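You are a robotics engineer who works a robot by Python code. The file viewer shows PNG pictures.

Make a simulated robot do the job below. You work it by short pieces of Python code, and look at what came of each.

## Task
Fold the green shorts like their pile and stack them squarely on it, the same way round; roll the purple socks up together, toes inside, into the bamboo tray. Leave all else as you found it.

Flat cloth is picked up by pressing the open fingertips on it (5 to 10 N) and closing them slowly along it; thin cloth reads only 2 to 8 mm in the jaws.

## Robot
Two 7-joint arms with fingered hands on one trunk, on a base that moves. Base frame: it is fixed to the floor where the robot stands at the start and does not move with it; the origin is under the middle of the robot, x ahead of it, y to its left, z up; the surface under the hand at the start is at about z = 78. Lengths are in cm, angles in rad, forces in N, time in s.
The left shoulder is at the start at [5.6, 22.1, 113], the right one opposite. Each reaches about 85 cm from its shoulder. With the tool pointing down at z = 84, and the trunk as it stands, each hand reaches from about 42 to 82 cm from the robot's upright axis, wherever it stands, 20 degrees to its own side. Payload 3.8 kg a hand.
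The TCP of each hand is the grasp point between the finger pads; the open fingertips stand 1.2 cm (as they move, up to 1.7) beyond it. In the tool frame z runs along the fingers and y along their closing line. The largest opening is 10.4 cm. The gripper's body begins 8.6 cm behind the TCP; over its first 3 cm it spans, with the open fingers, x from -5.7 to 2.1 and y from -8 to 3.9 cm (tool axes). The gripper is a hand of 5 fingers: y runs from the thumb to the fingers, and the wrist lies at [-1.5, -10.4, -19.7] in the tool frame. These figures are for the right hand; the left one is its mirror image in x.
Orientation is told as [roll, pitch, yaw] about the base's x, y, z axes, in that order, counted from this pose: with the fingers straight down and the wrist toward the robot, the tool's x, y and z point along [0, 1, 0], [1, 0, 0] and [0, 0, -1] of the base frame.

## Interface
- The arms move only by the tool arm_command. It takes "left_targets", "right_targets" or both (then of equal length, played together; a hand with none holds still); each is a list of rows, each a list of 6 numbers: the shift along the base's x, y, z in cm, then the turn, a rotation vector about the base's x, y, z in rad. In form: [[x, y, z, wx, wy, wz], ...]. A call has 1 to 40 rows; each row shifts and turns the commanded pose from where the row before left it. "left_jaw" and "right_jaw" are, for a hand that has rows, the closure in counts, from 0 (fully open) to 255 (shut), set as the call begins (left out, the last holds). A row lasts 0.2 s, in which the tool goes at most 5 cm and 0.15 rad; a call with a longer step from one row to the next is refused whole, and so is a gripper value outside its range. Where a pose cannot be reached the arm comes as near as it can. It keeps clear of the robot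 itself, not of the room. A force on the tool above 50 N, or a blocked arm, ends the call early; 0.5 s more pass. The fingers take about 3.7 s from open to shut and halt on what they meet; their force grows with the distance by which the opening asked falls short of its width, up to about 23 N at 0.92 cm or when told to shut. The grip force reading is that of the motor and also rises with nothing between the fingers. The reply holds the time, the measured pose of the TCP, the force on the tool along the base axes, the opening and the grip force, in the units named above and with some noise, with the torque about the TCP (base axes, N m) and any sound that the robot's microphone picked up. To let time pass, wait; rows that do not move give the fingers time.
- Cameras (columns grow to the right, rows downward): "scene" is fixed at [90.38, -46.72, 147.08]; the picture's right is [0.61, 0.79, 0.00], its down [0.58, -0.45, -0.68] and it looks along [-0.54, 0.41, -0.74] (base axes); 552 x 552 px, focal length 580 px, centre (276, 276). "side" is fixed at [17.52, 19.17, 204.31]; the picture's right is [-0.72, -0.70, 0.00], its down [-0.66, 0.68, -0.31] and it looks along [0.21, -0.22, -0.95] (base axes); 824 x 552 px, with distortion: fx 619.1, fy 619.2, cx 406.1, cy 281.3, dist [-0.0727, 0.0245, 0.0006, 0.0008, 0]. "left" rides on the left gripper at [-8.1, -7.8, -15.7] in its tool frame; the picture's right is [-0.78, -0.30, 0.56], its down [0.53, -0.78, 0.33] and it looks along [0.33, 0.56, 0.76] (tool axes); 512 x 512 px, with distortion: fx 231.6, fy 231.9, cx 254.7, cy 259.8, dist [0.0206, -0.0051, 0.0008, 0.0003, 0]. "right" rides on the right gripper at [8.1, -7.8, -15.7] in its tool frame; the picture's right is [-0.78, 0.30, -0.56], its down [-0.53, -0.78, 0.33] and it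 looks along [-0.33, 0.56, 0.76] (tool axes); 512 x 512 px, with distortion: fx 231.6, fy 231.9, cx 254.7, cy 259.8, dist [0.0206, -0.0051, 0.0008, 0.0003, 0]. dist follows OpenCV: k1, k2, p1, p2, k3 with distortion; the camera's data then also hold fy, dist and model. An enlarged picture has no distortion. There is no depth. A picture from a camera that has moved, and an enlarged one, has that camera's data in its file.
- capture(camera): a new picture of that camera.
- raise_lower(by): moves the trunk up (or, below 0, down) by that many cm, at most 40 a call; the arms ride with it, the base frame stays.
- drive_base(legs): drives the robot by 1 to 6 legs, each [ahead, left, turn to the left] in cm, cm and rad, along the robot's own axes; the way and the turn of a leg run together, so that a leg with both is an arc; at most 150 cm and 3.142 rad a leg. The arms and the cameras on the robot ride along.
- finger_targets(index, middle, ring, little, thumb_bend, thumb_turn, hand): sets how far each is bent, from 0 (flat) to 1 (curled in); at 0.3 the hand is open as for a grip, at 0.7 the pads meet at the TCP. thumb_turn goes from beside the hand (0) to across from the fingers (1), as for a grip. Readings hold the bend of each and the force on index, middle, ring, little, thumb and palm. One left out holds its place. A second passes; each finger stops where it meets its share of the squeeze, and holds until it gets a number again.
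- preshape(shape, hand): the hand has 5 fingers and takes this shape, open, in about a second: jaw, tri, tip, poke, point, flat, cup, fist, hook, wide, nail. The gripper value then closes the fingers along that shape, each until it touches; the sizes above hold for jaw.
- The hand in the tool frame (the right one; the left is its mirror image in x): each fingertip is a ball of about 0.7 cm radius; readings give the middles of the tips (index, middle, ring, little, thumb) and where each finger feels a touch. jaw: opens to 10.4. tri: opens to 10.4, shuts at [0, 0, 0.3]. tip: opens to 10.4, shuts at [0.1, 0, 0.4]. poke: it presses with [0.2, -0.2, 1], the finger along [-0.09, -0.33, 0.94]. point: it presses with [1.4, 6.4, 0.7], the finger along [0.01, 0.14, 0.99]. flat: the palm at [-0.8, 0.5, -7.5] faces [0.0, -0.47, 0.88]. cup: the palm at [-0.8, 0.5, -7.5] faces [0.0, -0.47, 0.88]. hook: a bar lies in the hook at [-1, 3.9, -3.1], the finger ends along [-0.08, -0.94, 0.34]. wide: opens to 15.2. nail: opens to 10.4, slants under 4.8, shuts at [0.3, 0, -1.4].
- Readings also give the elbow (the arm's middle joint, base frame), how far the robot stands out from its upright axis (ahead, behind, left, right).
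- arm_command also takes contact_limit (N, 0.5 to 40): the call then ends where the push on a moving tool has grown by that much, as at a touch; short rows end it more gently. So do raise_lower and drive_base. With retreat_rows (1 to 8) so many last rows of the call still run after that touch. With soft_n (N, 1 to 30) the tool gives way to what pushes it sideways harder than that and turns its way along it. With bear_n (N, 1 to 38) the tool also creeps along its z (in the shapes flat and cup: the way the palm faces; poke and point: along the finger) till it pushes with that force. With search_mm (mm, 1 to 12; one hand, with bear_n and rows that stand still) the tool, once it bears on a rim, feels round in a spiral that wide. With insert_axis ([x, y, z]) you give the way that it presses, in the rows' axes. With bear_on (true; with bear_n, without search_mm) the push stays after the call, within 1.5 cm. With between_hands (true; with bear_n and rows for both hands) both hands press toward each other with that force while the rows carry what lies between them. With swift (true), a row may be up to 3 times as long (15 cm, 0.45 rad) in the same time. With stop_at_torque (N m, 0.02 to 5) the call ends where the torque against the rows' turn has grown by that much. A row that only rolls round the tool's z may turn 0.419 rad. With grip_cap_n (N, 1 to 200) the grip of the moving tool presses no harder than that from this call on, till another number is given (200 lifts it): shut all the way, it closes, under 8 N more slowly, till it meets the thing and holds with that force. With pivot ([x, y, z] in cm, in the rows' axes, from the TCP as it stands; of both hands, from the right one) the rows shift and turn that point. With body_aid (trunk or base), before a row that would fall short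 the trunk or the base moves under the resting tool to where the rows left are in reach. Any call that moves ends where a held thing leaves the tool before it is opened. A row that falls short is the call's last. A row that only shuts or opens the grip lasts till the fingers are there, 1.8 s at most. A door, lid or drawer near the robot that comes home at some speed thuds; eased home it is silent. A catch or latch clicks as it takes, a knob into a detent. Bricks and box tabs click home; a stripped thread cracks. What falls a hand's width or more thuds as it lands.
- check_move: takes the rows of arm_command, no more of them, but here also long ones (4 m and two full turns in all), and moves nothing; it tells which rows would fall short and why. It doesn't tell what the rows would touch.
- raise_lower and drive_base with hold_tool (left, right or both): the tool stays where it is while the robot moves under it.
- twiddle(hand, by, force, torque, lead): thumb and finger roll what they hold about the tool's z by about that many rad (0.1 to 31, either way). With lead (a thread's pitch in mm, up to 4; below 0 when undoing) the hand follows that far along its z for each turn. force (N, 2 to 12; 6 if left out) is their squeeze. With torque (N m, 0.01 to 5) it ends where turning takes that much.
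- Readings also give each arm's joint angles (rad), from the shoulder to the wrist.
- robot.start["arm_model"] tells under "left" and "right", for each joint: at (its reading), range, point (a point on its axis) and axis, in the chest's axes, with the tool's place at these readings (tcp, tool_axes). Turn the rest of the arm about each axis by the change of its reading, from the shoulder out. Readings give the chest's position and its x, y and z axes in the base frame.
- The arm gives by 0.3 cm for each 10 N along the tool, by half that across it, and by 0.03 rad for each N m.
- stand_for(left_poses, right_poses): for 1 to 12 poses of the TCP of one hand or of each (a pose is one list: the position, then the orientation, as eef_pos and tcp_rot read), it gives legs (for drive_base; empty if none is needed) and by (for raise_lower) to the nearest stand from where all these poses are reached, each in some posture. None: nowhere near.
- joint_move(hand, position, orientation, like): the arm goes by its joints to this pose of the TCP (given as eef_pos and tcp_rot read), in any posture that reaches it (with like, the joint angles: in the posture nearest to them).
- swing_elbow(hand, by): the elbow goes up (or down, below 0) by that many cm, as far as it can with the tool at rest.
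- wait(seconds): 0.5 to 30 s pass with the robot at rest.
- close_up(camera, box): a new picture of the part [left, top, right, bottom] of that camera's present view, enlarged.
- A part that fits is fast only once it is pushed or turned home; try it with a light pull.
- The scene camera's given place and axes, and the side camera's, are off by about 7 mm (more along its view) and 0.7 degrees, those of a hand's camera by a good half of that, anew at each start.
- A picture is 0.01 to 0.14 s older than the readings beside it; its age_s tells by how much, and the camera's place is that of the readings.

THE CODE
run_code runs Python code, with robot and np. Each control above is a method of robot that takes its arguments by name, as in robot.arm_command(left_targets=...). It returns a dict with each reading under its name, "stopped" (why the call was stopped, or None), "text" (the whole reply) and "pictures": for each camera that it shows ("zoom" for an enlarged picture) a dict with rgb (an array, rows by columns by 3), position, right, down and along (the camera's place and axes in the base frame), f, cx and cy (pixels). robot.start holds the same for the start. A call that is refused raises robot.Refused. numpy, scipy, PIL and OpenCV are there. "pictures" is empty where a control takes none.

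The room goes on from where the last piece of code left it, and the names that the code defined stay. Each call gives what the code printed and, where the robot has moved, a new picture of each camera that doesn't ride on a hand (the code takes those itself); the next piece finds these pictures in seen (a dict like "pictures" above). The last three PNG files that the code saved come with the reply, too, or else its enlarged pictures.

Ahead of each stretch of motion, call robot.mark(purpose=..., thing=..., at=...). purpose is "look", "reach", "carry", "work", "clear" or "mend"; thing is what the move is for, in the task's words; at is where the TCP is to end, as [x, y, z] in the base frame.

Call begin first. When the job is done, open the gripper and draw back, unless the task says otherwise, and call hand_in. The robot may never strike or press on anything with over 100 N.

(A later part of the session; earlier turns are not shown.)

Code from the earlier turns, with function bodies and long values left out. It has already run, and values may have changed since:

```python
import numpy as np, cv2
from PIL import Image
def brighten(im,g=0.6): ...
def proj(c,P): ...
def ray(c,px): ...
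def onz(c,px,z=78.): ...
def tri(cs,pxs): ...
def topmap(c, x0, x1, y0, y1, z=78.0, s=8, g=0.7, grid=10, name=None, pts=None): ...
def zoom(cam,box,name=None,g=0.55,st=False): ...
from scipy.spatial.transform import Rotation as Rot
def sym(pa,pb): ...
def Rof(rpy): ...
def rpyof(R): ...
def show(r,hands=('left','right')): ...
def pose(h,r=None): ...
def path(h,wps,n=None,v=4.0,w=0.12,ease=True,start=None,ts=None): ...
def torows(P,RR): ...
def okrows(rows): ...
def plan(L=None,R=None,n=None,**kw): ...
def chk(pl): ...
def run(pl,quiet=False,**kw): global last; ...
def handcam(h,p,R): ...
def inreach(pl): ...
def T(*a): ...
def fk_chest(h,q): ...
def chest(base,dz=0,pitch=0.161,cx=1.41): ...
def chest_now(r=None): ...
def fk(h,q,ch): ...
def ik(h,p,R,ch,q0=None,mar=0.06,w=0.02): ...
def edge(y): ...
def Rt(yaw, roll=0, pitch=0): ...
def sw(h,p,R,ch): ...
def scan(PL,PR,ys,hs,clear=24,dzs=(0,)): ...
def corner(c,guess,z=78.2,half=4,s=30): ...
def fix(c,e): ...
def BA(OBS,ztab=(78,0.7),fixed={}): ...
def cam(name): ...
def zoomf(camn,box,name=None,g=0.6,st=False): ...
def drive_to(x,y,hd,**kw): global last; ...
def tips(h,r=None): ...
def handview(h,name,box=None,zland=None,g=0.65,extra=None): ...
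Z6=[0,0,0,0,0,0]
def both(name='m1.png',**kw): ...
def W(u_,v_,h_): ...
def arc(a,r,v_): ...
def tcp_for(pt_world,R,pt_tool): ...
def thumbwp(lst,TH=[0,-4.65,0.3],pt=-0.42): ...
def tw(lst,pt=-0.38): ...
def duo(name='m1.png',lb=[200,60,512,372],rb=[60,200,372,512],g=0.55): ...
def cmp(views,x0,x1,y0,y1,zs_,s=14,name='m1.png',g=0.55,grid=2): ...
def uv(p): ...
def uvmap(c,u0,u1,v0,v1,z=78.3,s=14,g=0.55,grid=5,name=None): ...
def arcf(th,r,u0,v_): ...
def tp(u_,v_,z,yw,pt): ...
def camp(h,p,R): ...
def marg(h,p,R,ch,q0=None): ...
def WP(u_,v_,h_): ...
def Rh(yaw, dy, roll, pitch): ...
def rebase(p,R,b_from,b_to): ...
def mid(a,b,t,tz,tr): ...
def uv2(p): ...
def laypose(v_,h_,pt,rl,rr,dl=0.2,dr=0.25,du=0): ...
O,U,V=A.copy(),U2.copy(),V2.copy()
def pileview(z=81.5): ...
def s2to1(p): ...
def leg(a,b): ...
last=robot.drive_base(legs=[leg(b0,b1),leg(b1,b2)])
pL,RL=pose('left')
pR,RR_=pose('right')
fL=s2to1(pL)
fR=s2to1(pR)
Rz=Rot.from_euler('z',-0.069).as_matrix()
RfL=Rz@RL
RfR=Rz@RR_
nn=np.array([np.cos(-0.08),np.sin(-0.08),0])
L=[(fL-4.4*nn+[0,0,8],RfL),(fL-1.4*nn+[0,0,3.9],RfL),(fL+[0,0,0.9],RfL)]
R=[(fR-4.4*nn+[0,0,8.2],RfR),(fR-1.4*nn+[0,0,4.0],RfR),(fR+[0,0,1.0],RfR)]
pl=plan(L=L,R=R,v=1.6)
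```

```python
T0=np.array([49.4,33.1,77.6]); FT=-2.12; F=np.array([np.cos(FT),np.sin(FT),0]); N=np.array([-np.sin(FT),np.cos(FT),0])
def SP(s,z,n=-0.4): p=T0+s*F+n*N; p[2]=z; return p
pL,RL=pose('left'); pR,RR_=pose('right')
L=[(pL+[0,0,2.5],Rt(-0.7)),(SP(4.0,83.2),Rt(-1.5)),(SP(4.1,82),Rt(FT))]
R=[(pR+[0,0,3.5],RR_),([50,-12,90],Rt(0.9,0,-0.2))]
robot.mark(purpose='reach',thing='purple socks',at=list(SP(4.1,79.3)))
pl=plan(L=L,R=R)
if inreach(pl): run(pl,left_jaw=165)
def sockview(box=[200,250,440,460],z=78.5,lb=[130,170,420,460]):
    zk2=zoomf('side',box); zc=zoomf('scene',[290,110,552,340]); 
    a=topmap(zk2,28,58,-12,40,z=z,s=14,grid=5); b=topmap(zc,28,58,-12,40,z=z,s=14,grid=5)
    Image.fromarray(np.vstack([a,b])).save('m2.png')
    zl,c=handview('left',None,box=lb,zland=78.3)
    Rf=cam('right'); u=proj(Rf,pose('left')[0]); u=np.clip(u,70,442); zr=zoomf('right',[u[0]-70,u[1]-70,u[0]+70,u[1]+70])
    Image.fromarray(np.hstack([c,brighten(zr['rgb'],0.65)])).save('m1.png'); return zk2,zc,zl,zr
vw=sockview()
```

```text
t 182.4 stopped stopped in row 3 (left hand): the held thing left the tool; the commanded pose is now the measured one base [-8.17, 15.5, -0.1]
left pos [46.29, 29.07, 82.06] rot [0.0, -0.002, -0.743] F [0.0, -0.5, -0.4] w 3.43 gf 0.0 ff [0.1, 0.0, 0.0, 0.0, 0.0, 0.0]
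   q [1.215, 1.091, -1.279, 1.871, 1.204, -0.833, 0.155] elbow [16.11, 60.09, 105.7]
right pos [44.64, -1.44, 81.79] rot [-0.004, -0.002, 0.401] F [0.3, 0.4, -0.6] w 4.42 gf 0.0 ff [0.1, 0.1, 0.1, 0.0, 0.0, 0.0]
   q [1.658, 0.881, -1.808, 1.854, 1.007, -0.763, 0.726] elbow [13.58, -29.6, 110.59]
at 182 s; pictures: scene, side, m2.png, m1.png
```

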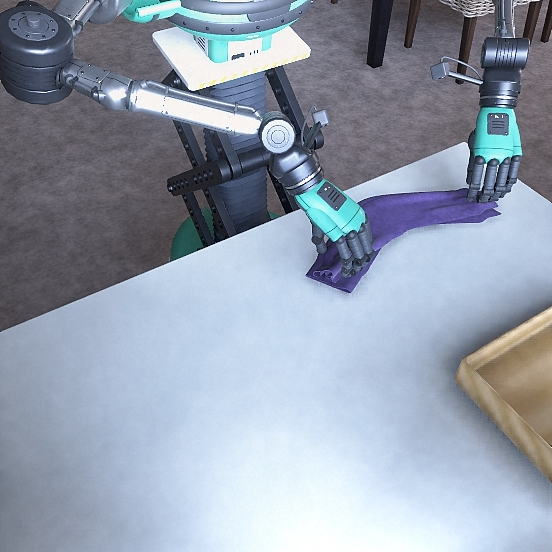

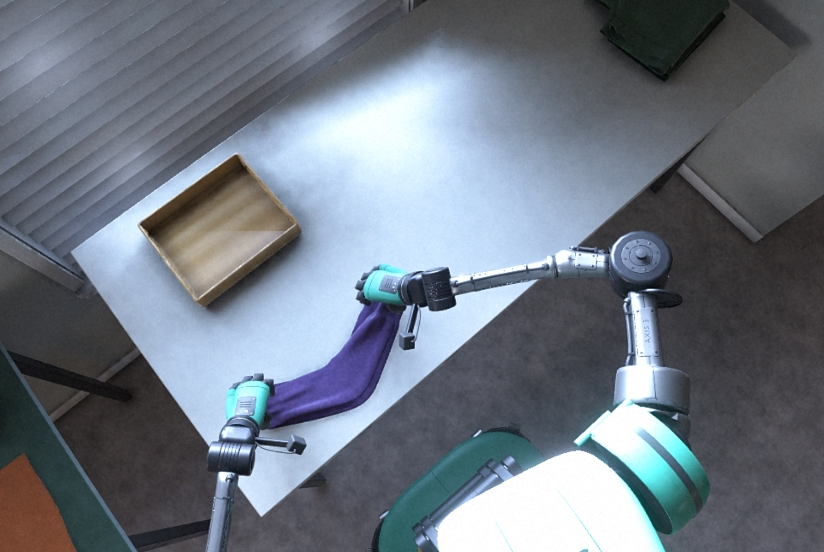

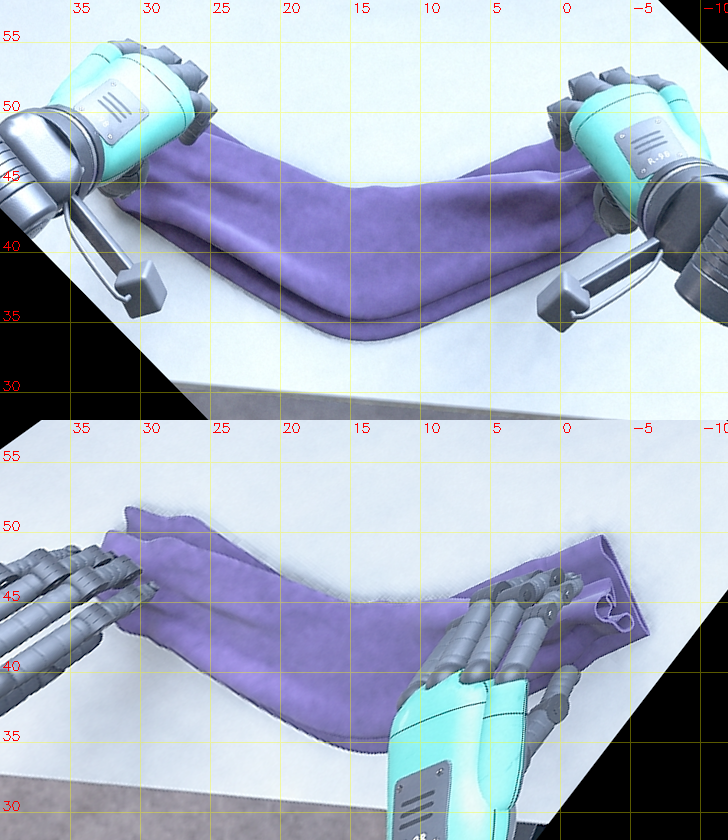

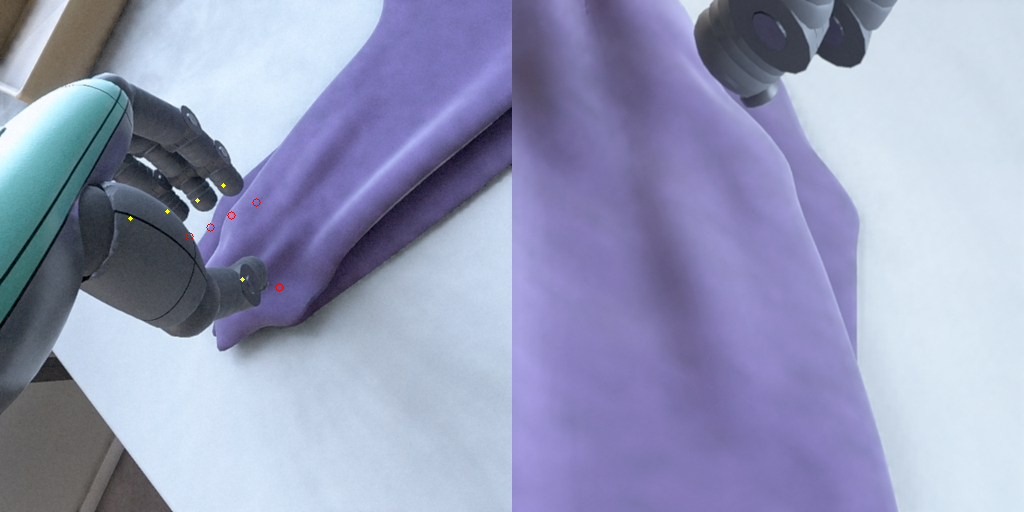

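```python
L=[(SP(4.0,83.0),Rt(-1.5)),(SP(4.1,82),Rt(FT))]
pR,RR_=pose('right')
R=[(pR+[1,-2,3.5],Rt(0.5)),([50,-12,90],Rt(0.9,0,-0.2))]
pl=plan(L=L,R=R)
if inreach(pl): run(pl)
vw=sockview()
```

```text
t 185.9 stopped None base [-8.17, 15.5, -0.1]
left pos [46.93, 29.88, 82.0] rot [0.0, -0.002, -2.119] F [-0.1, -0.7, -0.3] w 3.64 gf 0.0 ff [0.0, 0.1, 0.0, 0.1, 0.0, 0.0]
   q [1.325, 0.695, -1.21, 1.145, 1.897, -1.562, -1.637] elbow [23.61, 51.31, 104.21]
right pos [49.93, -12.01, 90.02] rot [0.003, -0.201, 0.901] F [0.0, 0.5, -0.1] w 4.42 gf 0.0 ff [0.0, 0.1, 0.1, 0.0, 0.1, 0.0]
   q [1.59, 1.011, -1.531, 1.436, 2.101, -0.817, -0.836] elbow [10.51, -31.79, 110.41]
at 186 s; pictures: scene, side, m2.png, m1.png
```

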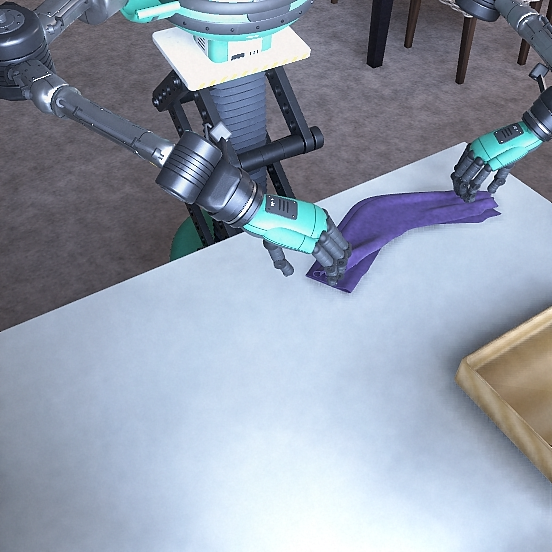

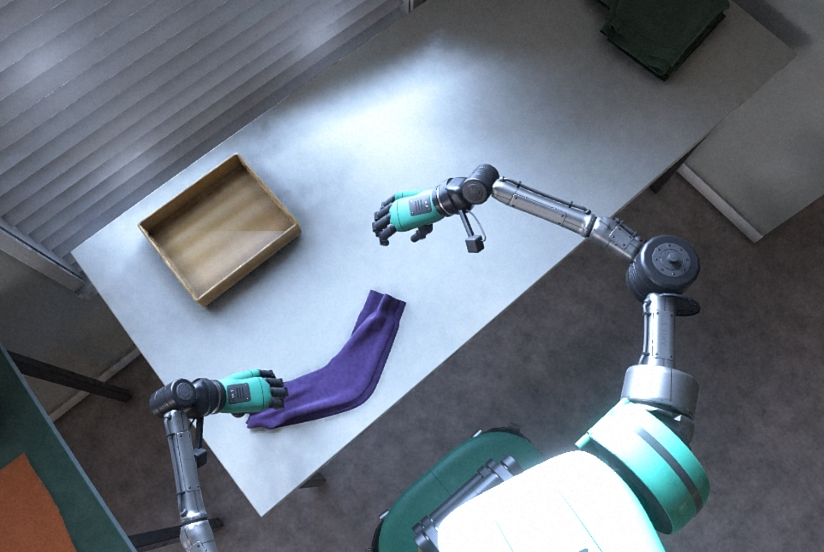

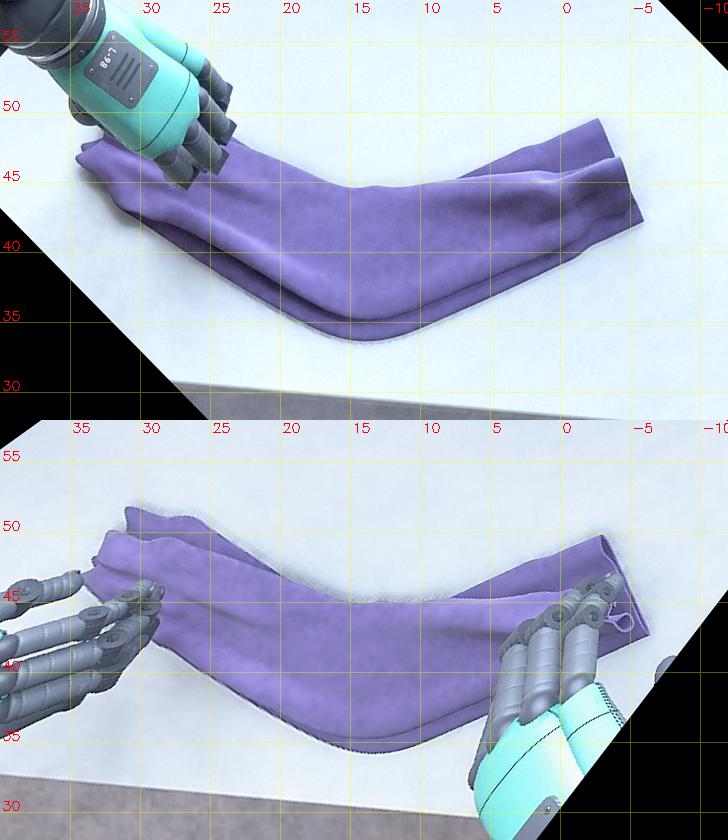

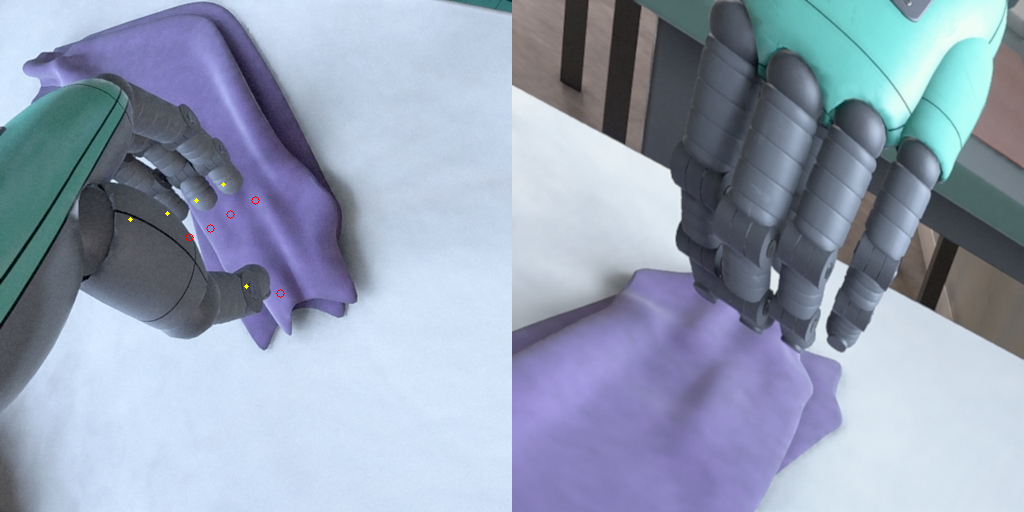

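```python
d=0.2*F-0.15*N
rl=[list(d+[0,0,-1.3])+[0,0,0],list(d+[0,0,-1.1])+[0,0,0]]+[Z6]*5
run({'left_targets':rl},bear_n=6)
run({'left_targets':[Z6]*7},bear_n=6,left_jaw=255)
vw=sockview()
pL,RL=pose('left'); print(((pL-T0)@F).round(1),((pL-T0)@N).round(1))
L=[(SP(5.8,81.8,-0.6),Rt(FT,0,0.3)),(SP(9.0,83.0,-0.5),Rt(FT,0,0.7)),(SP(12.3,81.3,-0.4),Rt(FT,0,1.05))]
pl=plan(L=L,v=1.5,w=0.11); chk(pl)
```

```text
t 187.8 stopped None base [-8.17, 15.5, -0.1]
left pos [46.47, 29.6, 79.2] rot [0.001, -0.003, -2.117] F [1.0, 0.1, 5.7] w 3.63 gf 0.1 ff [0.0, 0.1, 0.0, 0.1, 0.0, 0.0]
   q [1.274, 0.682, -1.21, 1.131, 1.878, -1.522, -1.667] elbow [23.3, 50.99, 102.98]
t 191.1 stopped None base [-8.17, 15.5, -0.1]
left pos [46.48, 29.58, 79.22] rot [0.001, -0.002, -2.117] F [1.0, 0.0, 5.3] w 0.0 gf 22.8 ff [0.0, 0.1, 0.0, 0.0, 0.1, 0.0]
   q [1.274, 0.684, -1.21, 1.136, 1.876, -1.52, -1.662] elbow [23.3, 50.99, 102.98]
4.5 -0.7
13 rows: every row is in reach
left fingertips at the last pose, as now bent (base frame): [[42.2, 23.4, 80.4], [43.6, 22.5, 80.5], [45.0, 21.6, 81.0], [45.7, 19.7, 81.4], [43.2, 23.6, 81.8]]
at 191 s; pictures: scene, side, m2.png, m1.png
```

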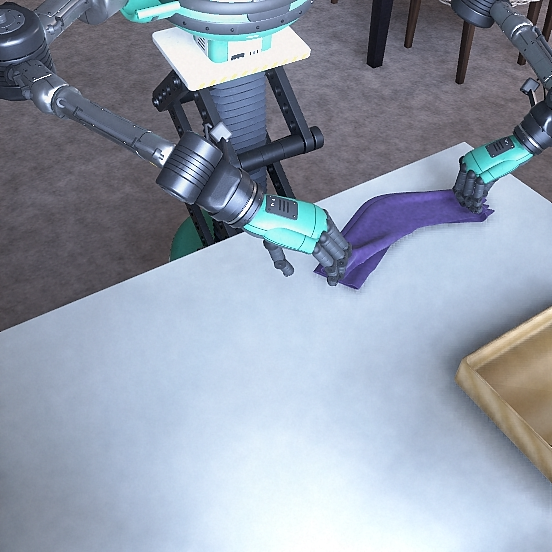

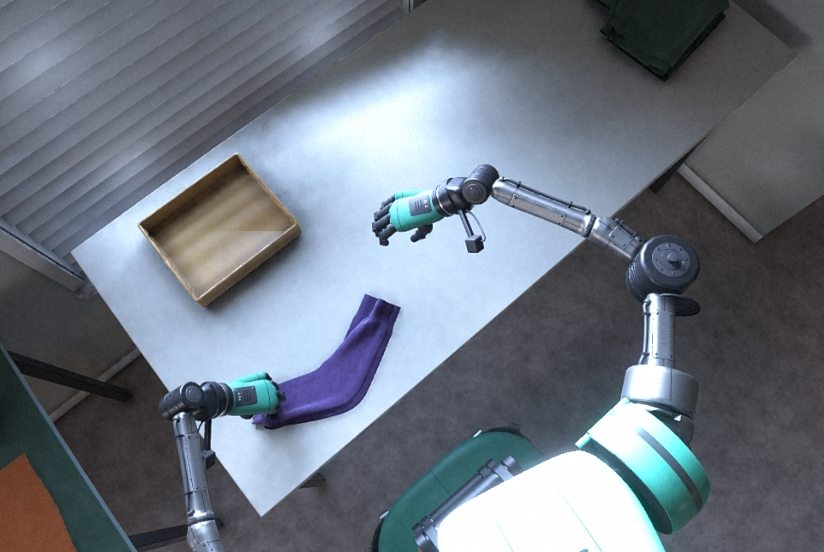

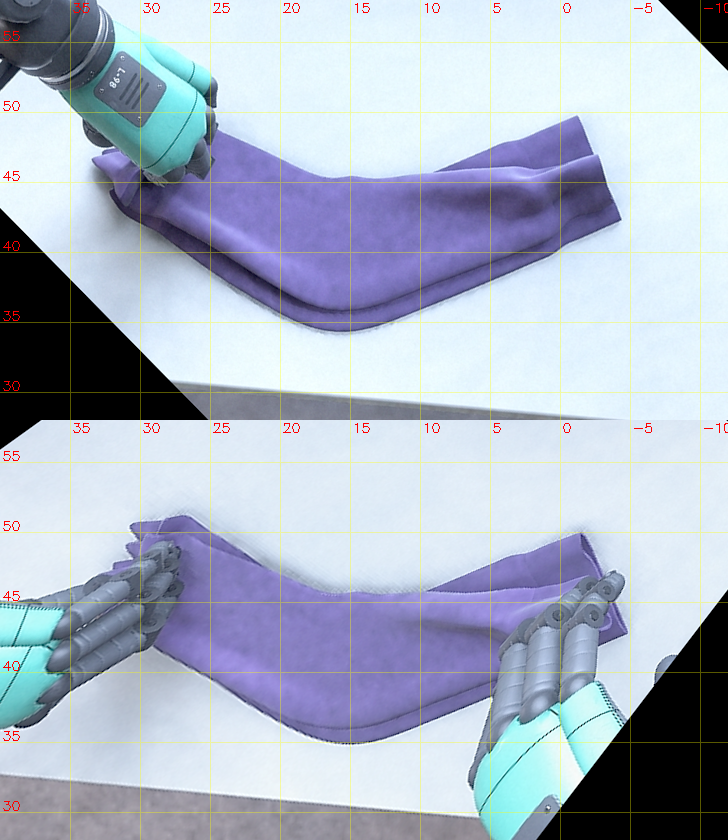

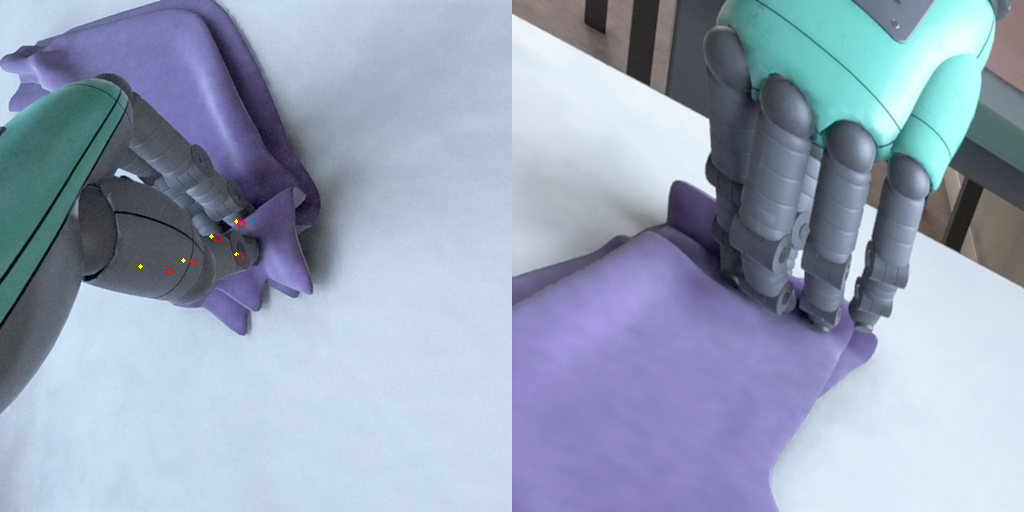

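```python
L=[(SP(5.0,82.0,-0.6),Rt(FT,0,0.25)),(SP(8.5,83.8,-0.5),Rt(FT,0,0.68)),(SP(12.6,81.6,-0.4),Rt(FT,0,1.05))]
pl=plan(L=L,v=1.5,w=0.11)
robot.mark(purpose='work',thing='purple socks',at=list(L[-1][0]))
if inreach(pl): run(pl)
vw=sockview(lb=[100,150,460,510])
zc=zoomf('scene',[400,150,520,270],'m3.png')
```

```text
t 194.1 stopped None base [-8.17, 15.5, -0.1]
left pos [42.53, 22.62, 81.31] rot [-0.004, 1.047, -2.119] F [1.4, 2.3, 1.5] w 0.0 gf 22.6 ff [0.0, 0.1, 0.1, 0.0, 0.1, 0.0]
   q [1.492, 0.384, -1.644, 1.599, 1.061, -1.707, -0.773] elbow [27.42, 42.5, 106.01]
at 194 s; pictures: scene, side, m2.png, m1.png, m3.png
```

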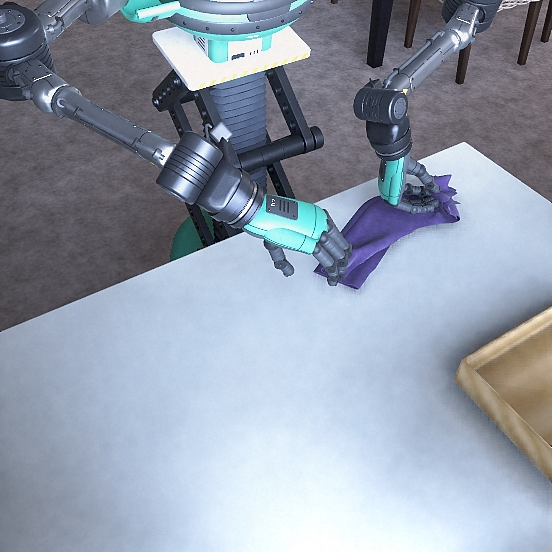

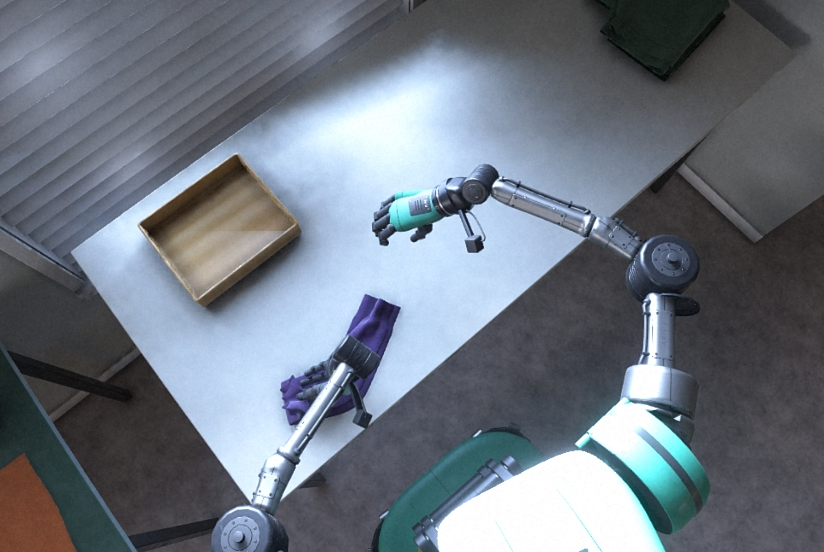

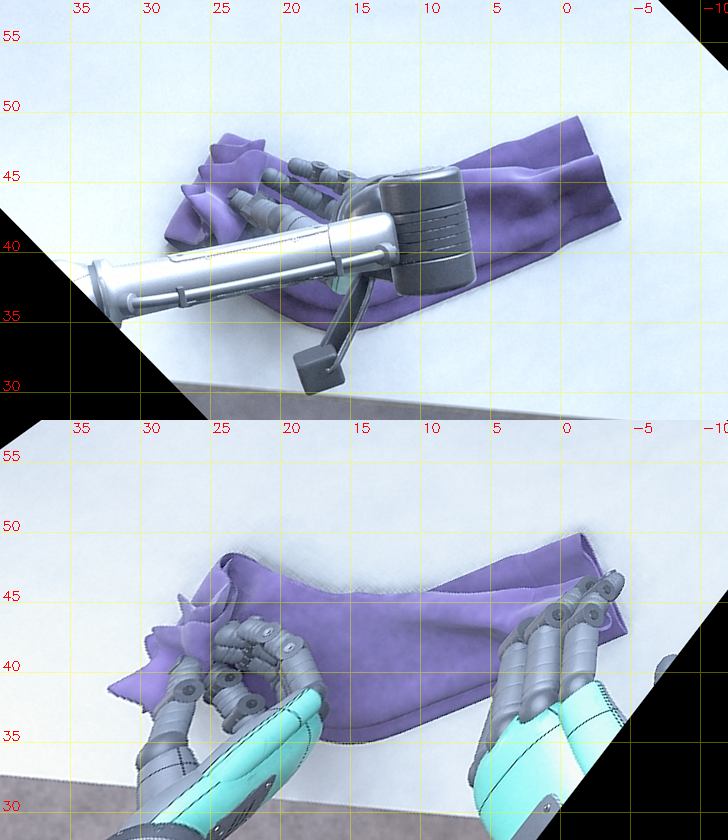

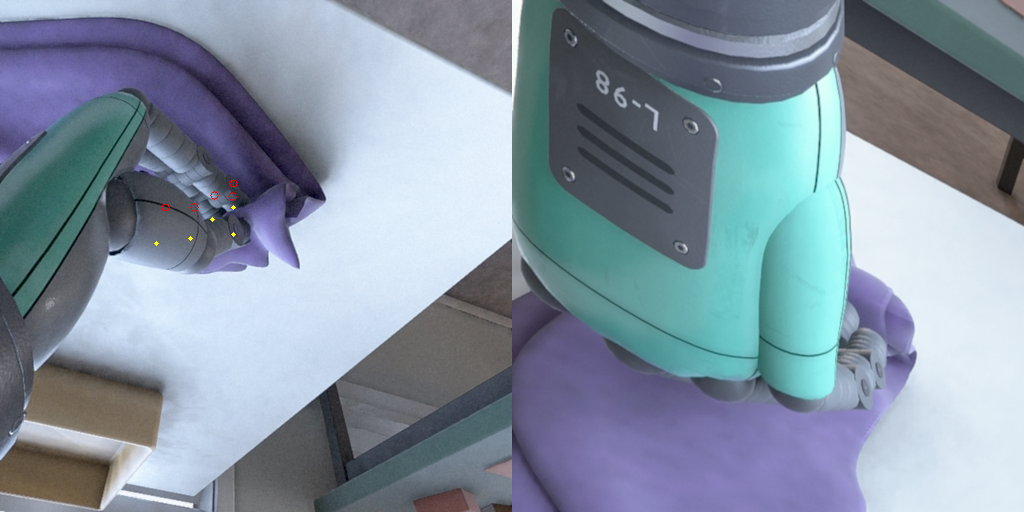

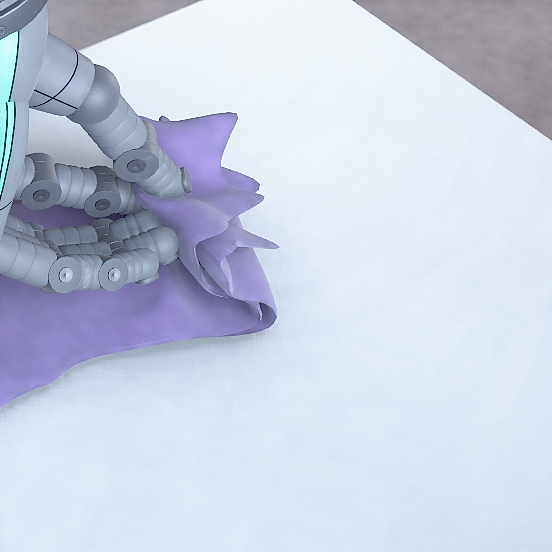

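```python
robot.mark(purpose='work',thing='purple socks',at=list(SP(14.6,81.7)))
pl=plan(L=[(SP(14.6,81.6),Rt(FT,0,1.0))],v=1.0,n=3,ease=False)
if inreach(pl): run(pl)
robot.mark(purpose='clear',thing='purple socks',at=list(SP(19,85)))
pl=plan(L=[(SP(15.0,82.3),Rt(FT,0,0.95))],n=4,ease=False); run(pl,left_jaw=195)
pl=plan(L=[(SP(17.5,83.0),Rt(FT,0,0.8)),(SP(18.5,85),Rt(FT,0,0.5))],v=1.5)
if inreach(pl): run(pl,left_jaw=110)
vw=sockview(lb=[100,150,460,510])
zc=zoomf('scene',[380,140,500,260],'m3.png')
```

```text
t 195.1 stopped None base [-8.17, 15.5, -0.1]
left pos [41.41, 20.83, 81.62] rot [-0.01, 1.007, -2.133] F [1.5, 2.6, 1.5] w 0.0 gf 23.0 ff [0.0, 0.0, 0.0, 0.1, 0.0, 0.0]
   q [1.484, 0.36, -1.618, 1.604, 1.087, -1.714, -0.761] elbow [27.5, 41.69, 105.79]
t 196.4 stopped None base [-8.17, 15.5, -0.1]
left pos [41.19, 20.52, 82.29] rot [0.003, 0.947, -2.112] F [0.9, 2.1, 1.4] w 2.55 gf 0.1 ff [0.1, 0.0, 0.0, 0.1, 0.1, 0.0]
   q [1.482, 0.384, -1.58, 1.627, 1.122, -1.7, -0.766] elbow [27.39, 42.5, 105.9]
t 198.4 stopped None base [-8.17, 15.5, -0.1]
left pos [39.39, 17.59, 84.99] rot [0.009, 0.501, -2.115] F [0.1, 1.2, 0.5] w 5.76 gf 0.0 ff [0.0, 0.0, 0.1, 0.1, 0.0, 0.1]
   q [1.408, 0.513, -1.335, 1.672, 1.407, -1.573, -0.904] elbow [26.2, 46.3, 105.02]
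at 198 s; pictures: scene, side, m2.png, m1.png, m3.png
```

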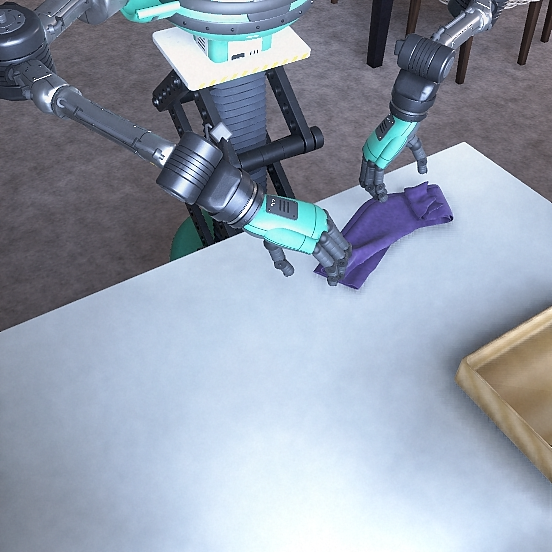

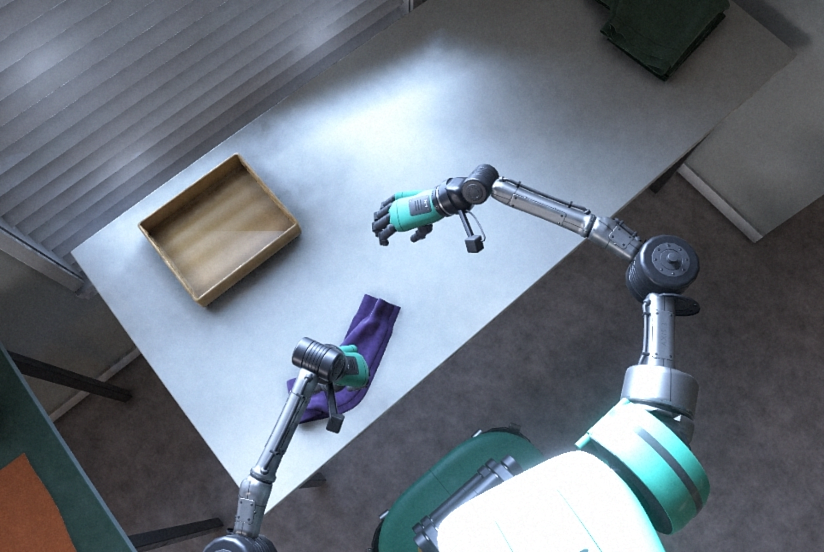

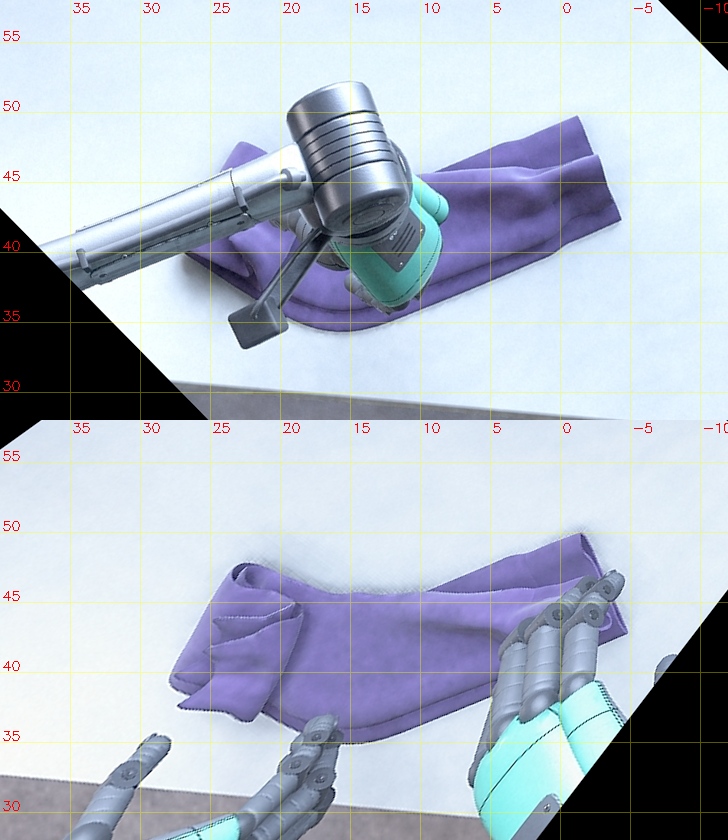

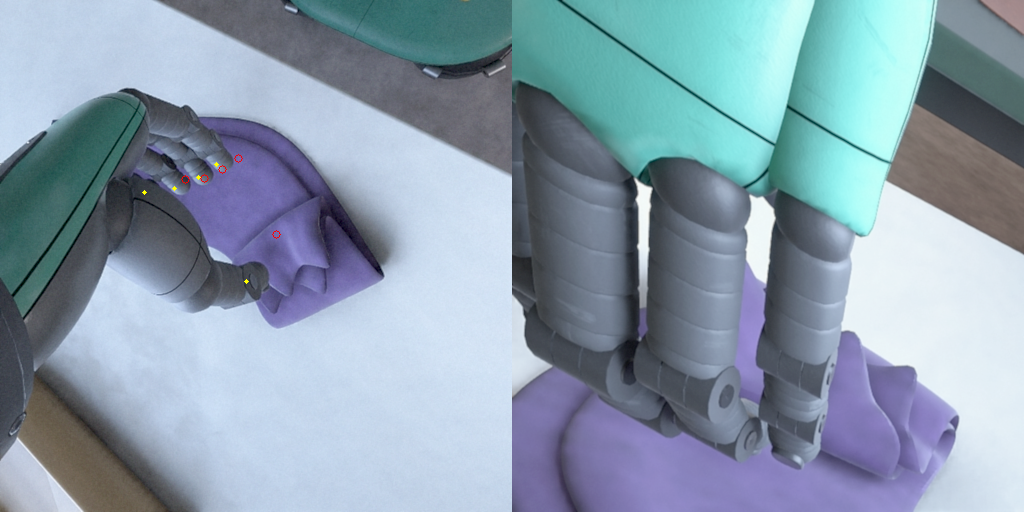

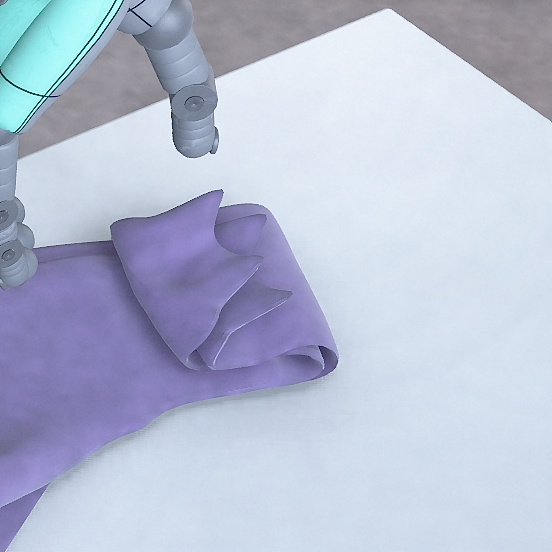

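```python
zl=vw[2]
def sn(p): p=np.asarray(p); return np.round([(p-T0)@F,(p-T0)@N,p[2]],1)
for nm,a,b in [('loop far',(277,327),(338,362)),('loop near',(383,274),(268,206)),('front far',(235,253),(190,366)),('front near',(319,197),(112,227)),('tip',(327,267),(222,190))]:
    p,res=T(zl,a,zc,b); print(nm,p,sn(p),res)
def snmap(c,s0,s1,n0,n1,z,s=22,g=0.6):
    global O,U,V
    O,U,V=T0.copy(),N.copy(),F.copy()
    return uvmap(c,n0,n1,s0,s1,z=z,s=s,g=g,grid=2)
Image.fromarray(np.vstack([snmap(c,4,28,-8,7,78.6) for c in (zl,zc)])).save('m1.png')
```

```text
loop far [47.7 23.4 78.4] [ 9.2  3.6 78.4] [[-1.0, -2.0], [4.0, -1.0]]
loop near [39.8 27.7 78.9] [ 9.6 -5.4 78.9] [[-0.0, -1.0], [1.0, -0.0]]
front far [44.4 18.3 78.5] [15.2  3.5 78.5] [[0.0, 2.0], [-4.0, 0.0]]
front near [37.  21.8 78.8] [16.1 -4.7 78.8] [[-1.0, -2.0], [3.0, -0.0]]
tip [40.2 24.1 81.7] [12.5 -3.1 81.7] [[-1.0, -2.0], [4.0, -1.0]]
at 198 s; pictures: m1.png
```

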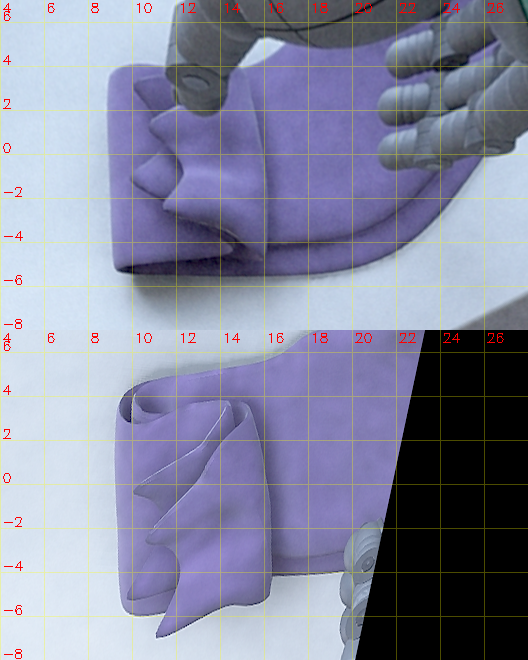

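```python
print(pose('left'), pose('right'))
print(last.keys())
r=sockview()
zoomf('scene',[380,140,500,260],'m3.png')
```

```text
(array([39.39, 17.59, 84.99]), array([[ 0.8532672 , -0.45410849,  0.25636024],
       [-0.52141421, -0.75039631,  0.40624204],
       [ 0.00789382, -0.48030288, -0.87706718]])) (array([ 50.  , -11.96,  89.97]), array([[-0.78455806,  0.60832749,  0.12002627],
       [ 0.620036  ,  0.76816523,  0.15961686],
       [ 0.00489932,  0.1996493 , -0.97985517]]))
dict_keys(['stopped', 'text', 'clock', 'left_eef_pos', 'left_tcp_rot', 'left_contact_force', 'left_ft_torque', 'left_grip_width', 'left_gripper_force', 'left_shape', 'left_bend', 'left_finger forces', 'left_fingertips', 'left_joint angles', 'left_elbow', 'right_eef_pos', 'right_tcp_rot', 'right_contact_force', 'right_ft_torque', 'right_grip_width', 'right_gripper_force', 'right_shape', 'right_bend', 'right_finger forces', 'right_fingertips', 'right_joint angles', 'right_elbow', "left joints allow a turn about the tool's z of", 'trunk travel left (down, up)', 'robot x, y, heading', 'stands out', 'chest position', 'chest axes', 'stops so far', 'pictures'])
at 198 s; pictures: m2.png, m1.png, m3.png
```

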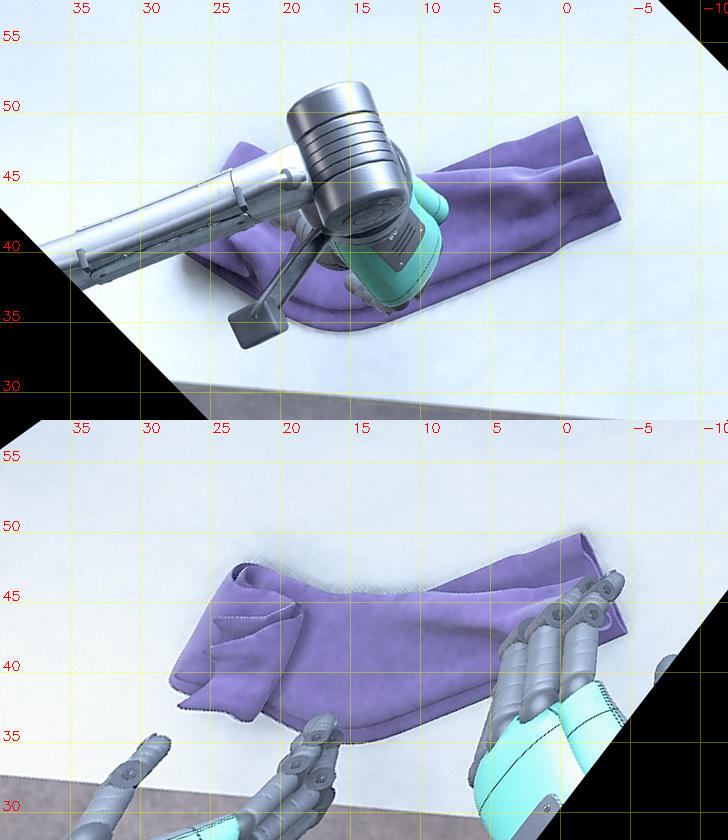

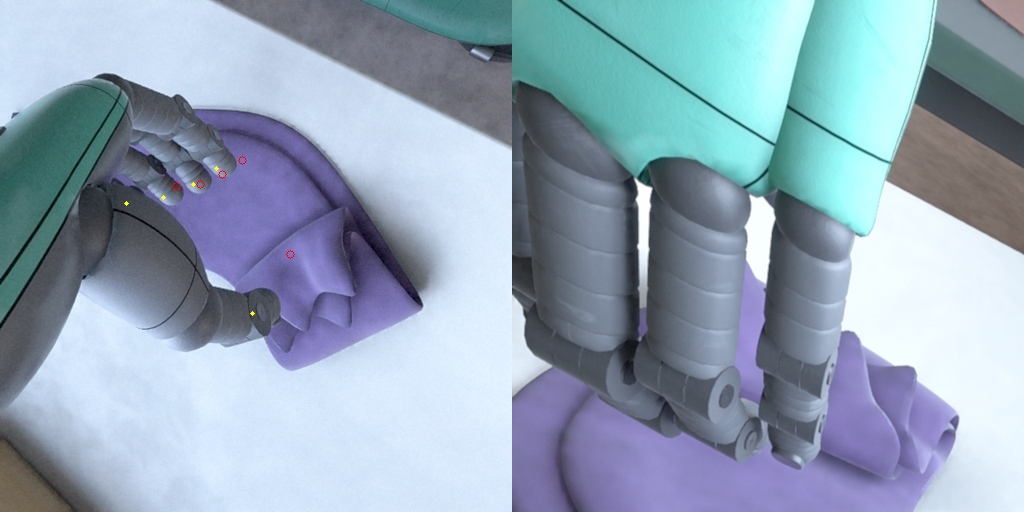

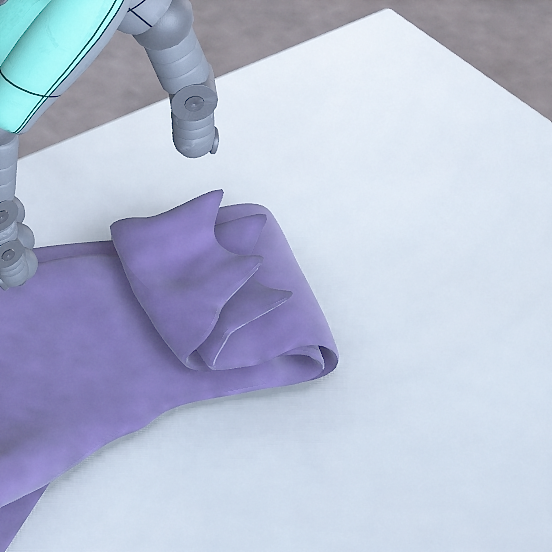

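```python
n2=-1.2
Ra=Rt(FT+0.03,0,-0.4)
pa=SP(9.56,79.45,n2); pa0=SP(8.7,83.2,n2)
Rb2=Rt(FT+0.03,0,-0.65)
pb=tcp_for(SP(11.45,79.45,n2),Rb2,[0,0.7,0.4])
print(pa,pb,sn(pb))
pad0=pb+Rb2@np.array([0,0,0.35]); print('pad0',pad0)
def flipway(pad0,pad1,ztop,y0,y1,p0,p1,k=6):
    out=[]
    for t in np.linspace(0,1,k+1)[1:]:
        a=t*np.pi*0.83; u=(1-np.cos(a))/(1-np.cos(np.pi*0.83))
        p=pad0+(pad1-pad0)*u
        h=np.sin(a); h1=np.sin(np.pi*0.83)
        # height: sine arc that ends at pad1's height
        base=pad0[2]+(pad1[2]-pad0[2])*u
        p[2]=base+(ztop-(pad0[2]+pad1[2])/2)*(h-h1*u)/(1-h1*0.53)
        R_=Rt(y0+(y1-y0)*u,0,p0+(p1-p0)*t)
        out.append((tcp_for(p,R_,[0,0,0.35]),R_))
    return out
W=flipway(pad0,np.array([41.2,14.2,82.2]),84.2,FT+0.03,-1.38,-0.65,1.05)
for p,R_ in W: print(np.round(p,1),np.round(sn(p),1))
pl=plan(L=[(pa0,Ra),(pa,Ra),(pb,Rb2)]+W); print(len(pl['left_targets'])); print(robot.check_move(**pl)['text'][:600])
```

```text
[43.38607327 25.57229881 79.45      ] [42.7960981  24.65423406 79.34480304] [10.7 -1.2 79.3]
pad0 [42.69099772 24.47033297 79.06617371]
[42.7 24.1 81.5] [11.2 -1.  81.5]
[42.4 22.5 83.3] [12.7 -0.4 83.3]
[42.1 20.3 84.4] [14.7  0.4 84.4]
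[41.7 17.9 84.6] [17.   1.4 84.6]
[41.5 15.6 83.9] [19.1  2.4 83.9]
[41.3 13.9 82.4] [20.6  3.1 82.4]
33
every row is in reach
left fingertips at the last pose, as now bent (base frame): [[41.0, 12.3, 79.1], [42.7, 12.6, 79.1], [44.3, 12.5, 79.2], [46.1, 11.7, 79.6], [40.9, 16.0, 85.5]]
at 198 s; pictures: scene, side
```

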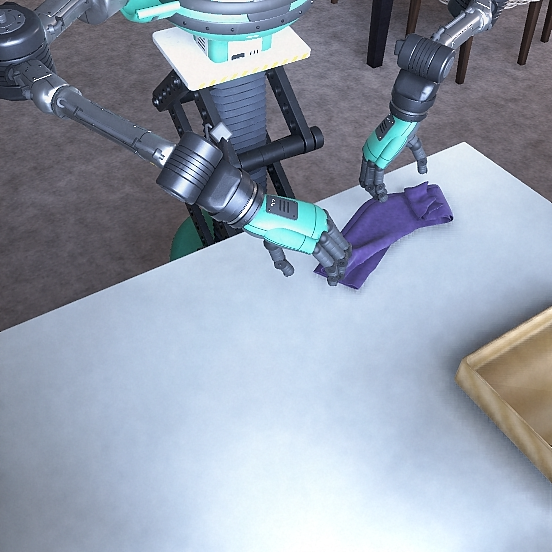

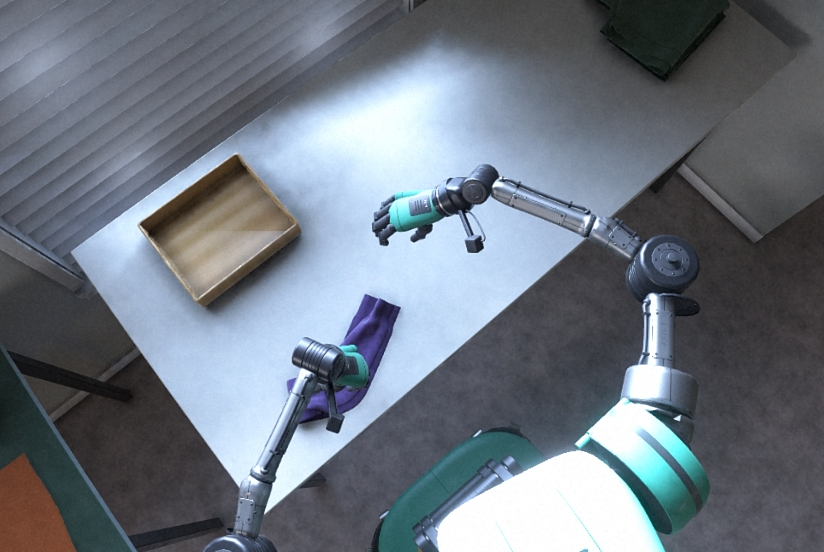

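```python
robot.mark(purpose='reach',thing='purple socks, folded toe end',at=[float(x) for x in pa])
pl=plan(L=[(SP(12.0,84.6,n2),Rt(FT+0.02,0,-0.1)),(pa0,Ra),(SP(9.4,80.7,n2),Ra)])
if inreach(pl):
    r=run(pl,left_jaw=185)
    print([sn(t) for t in tips('left')])
    r=sockview(); zoomf('scene',[380,140,500,260],'m3.png')
```

```text
t 201.0 stopped None base [-8.17, 15.5, -0.1]
left pos [43.46, 25.63, 80.7] rot [0.002, -0.405, -2.1] F [-0.1, -1.6, -0.3] w 3.02 gf 0.1 ff [0.1, 0.0, 0.0, 0.0, 0.0, 0.0]
   q [1.131, 0.625, -1.023, 1.021, 2.117, -1.632, -1.74] elbow [22.51, 49.8, 99.9]
[array([11.5, -1.7, 81.2]), array([11.5, -0. , 81.1]), array([11.5,  1.6, 81.4]), array([11.2,  3.1, 82.8]), array([ 7.5, -1.2, 79.7])]
at 201 s; pictures: scene, side, m2.png, m1.png, m3.png
```

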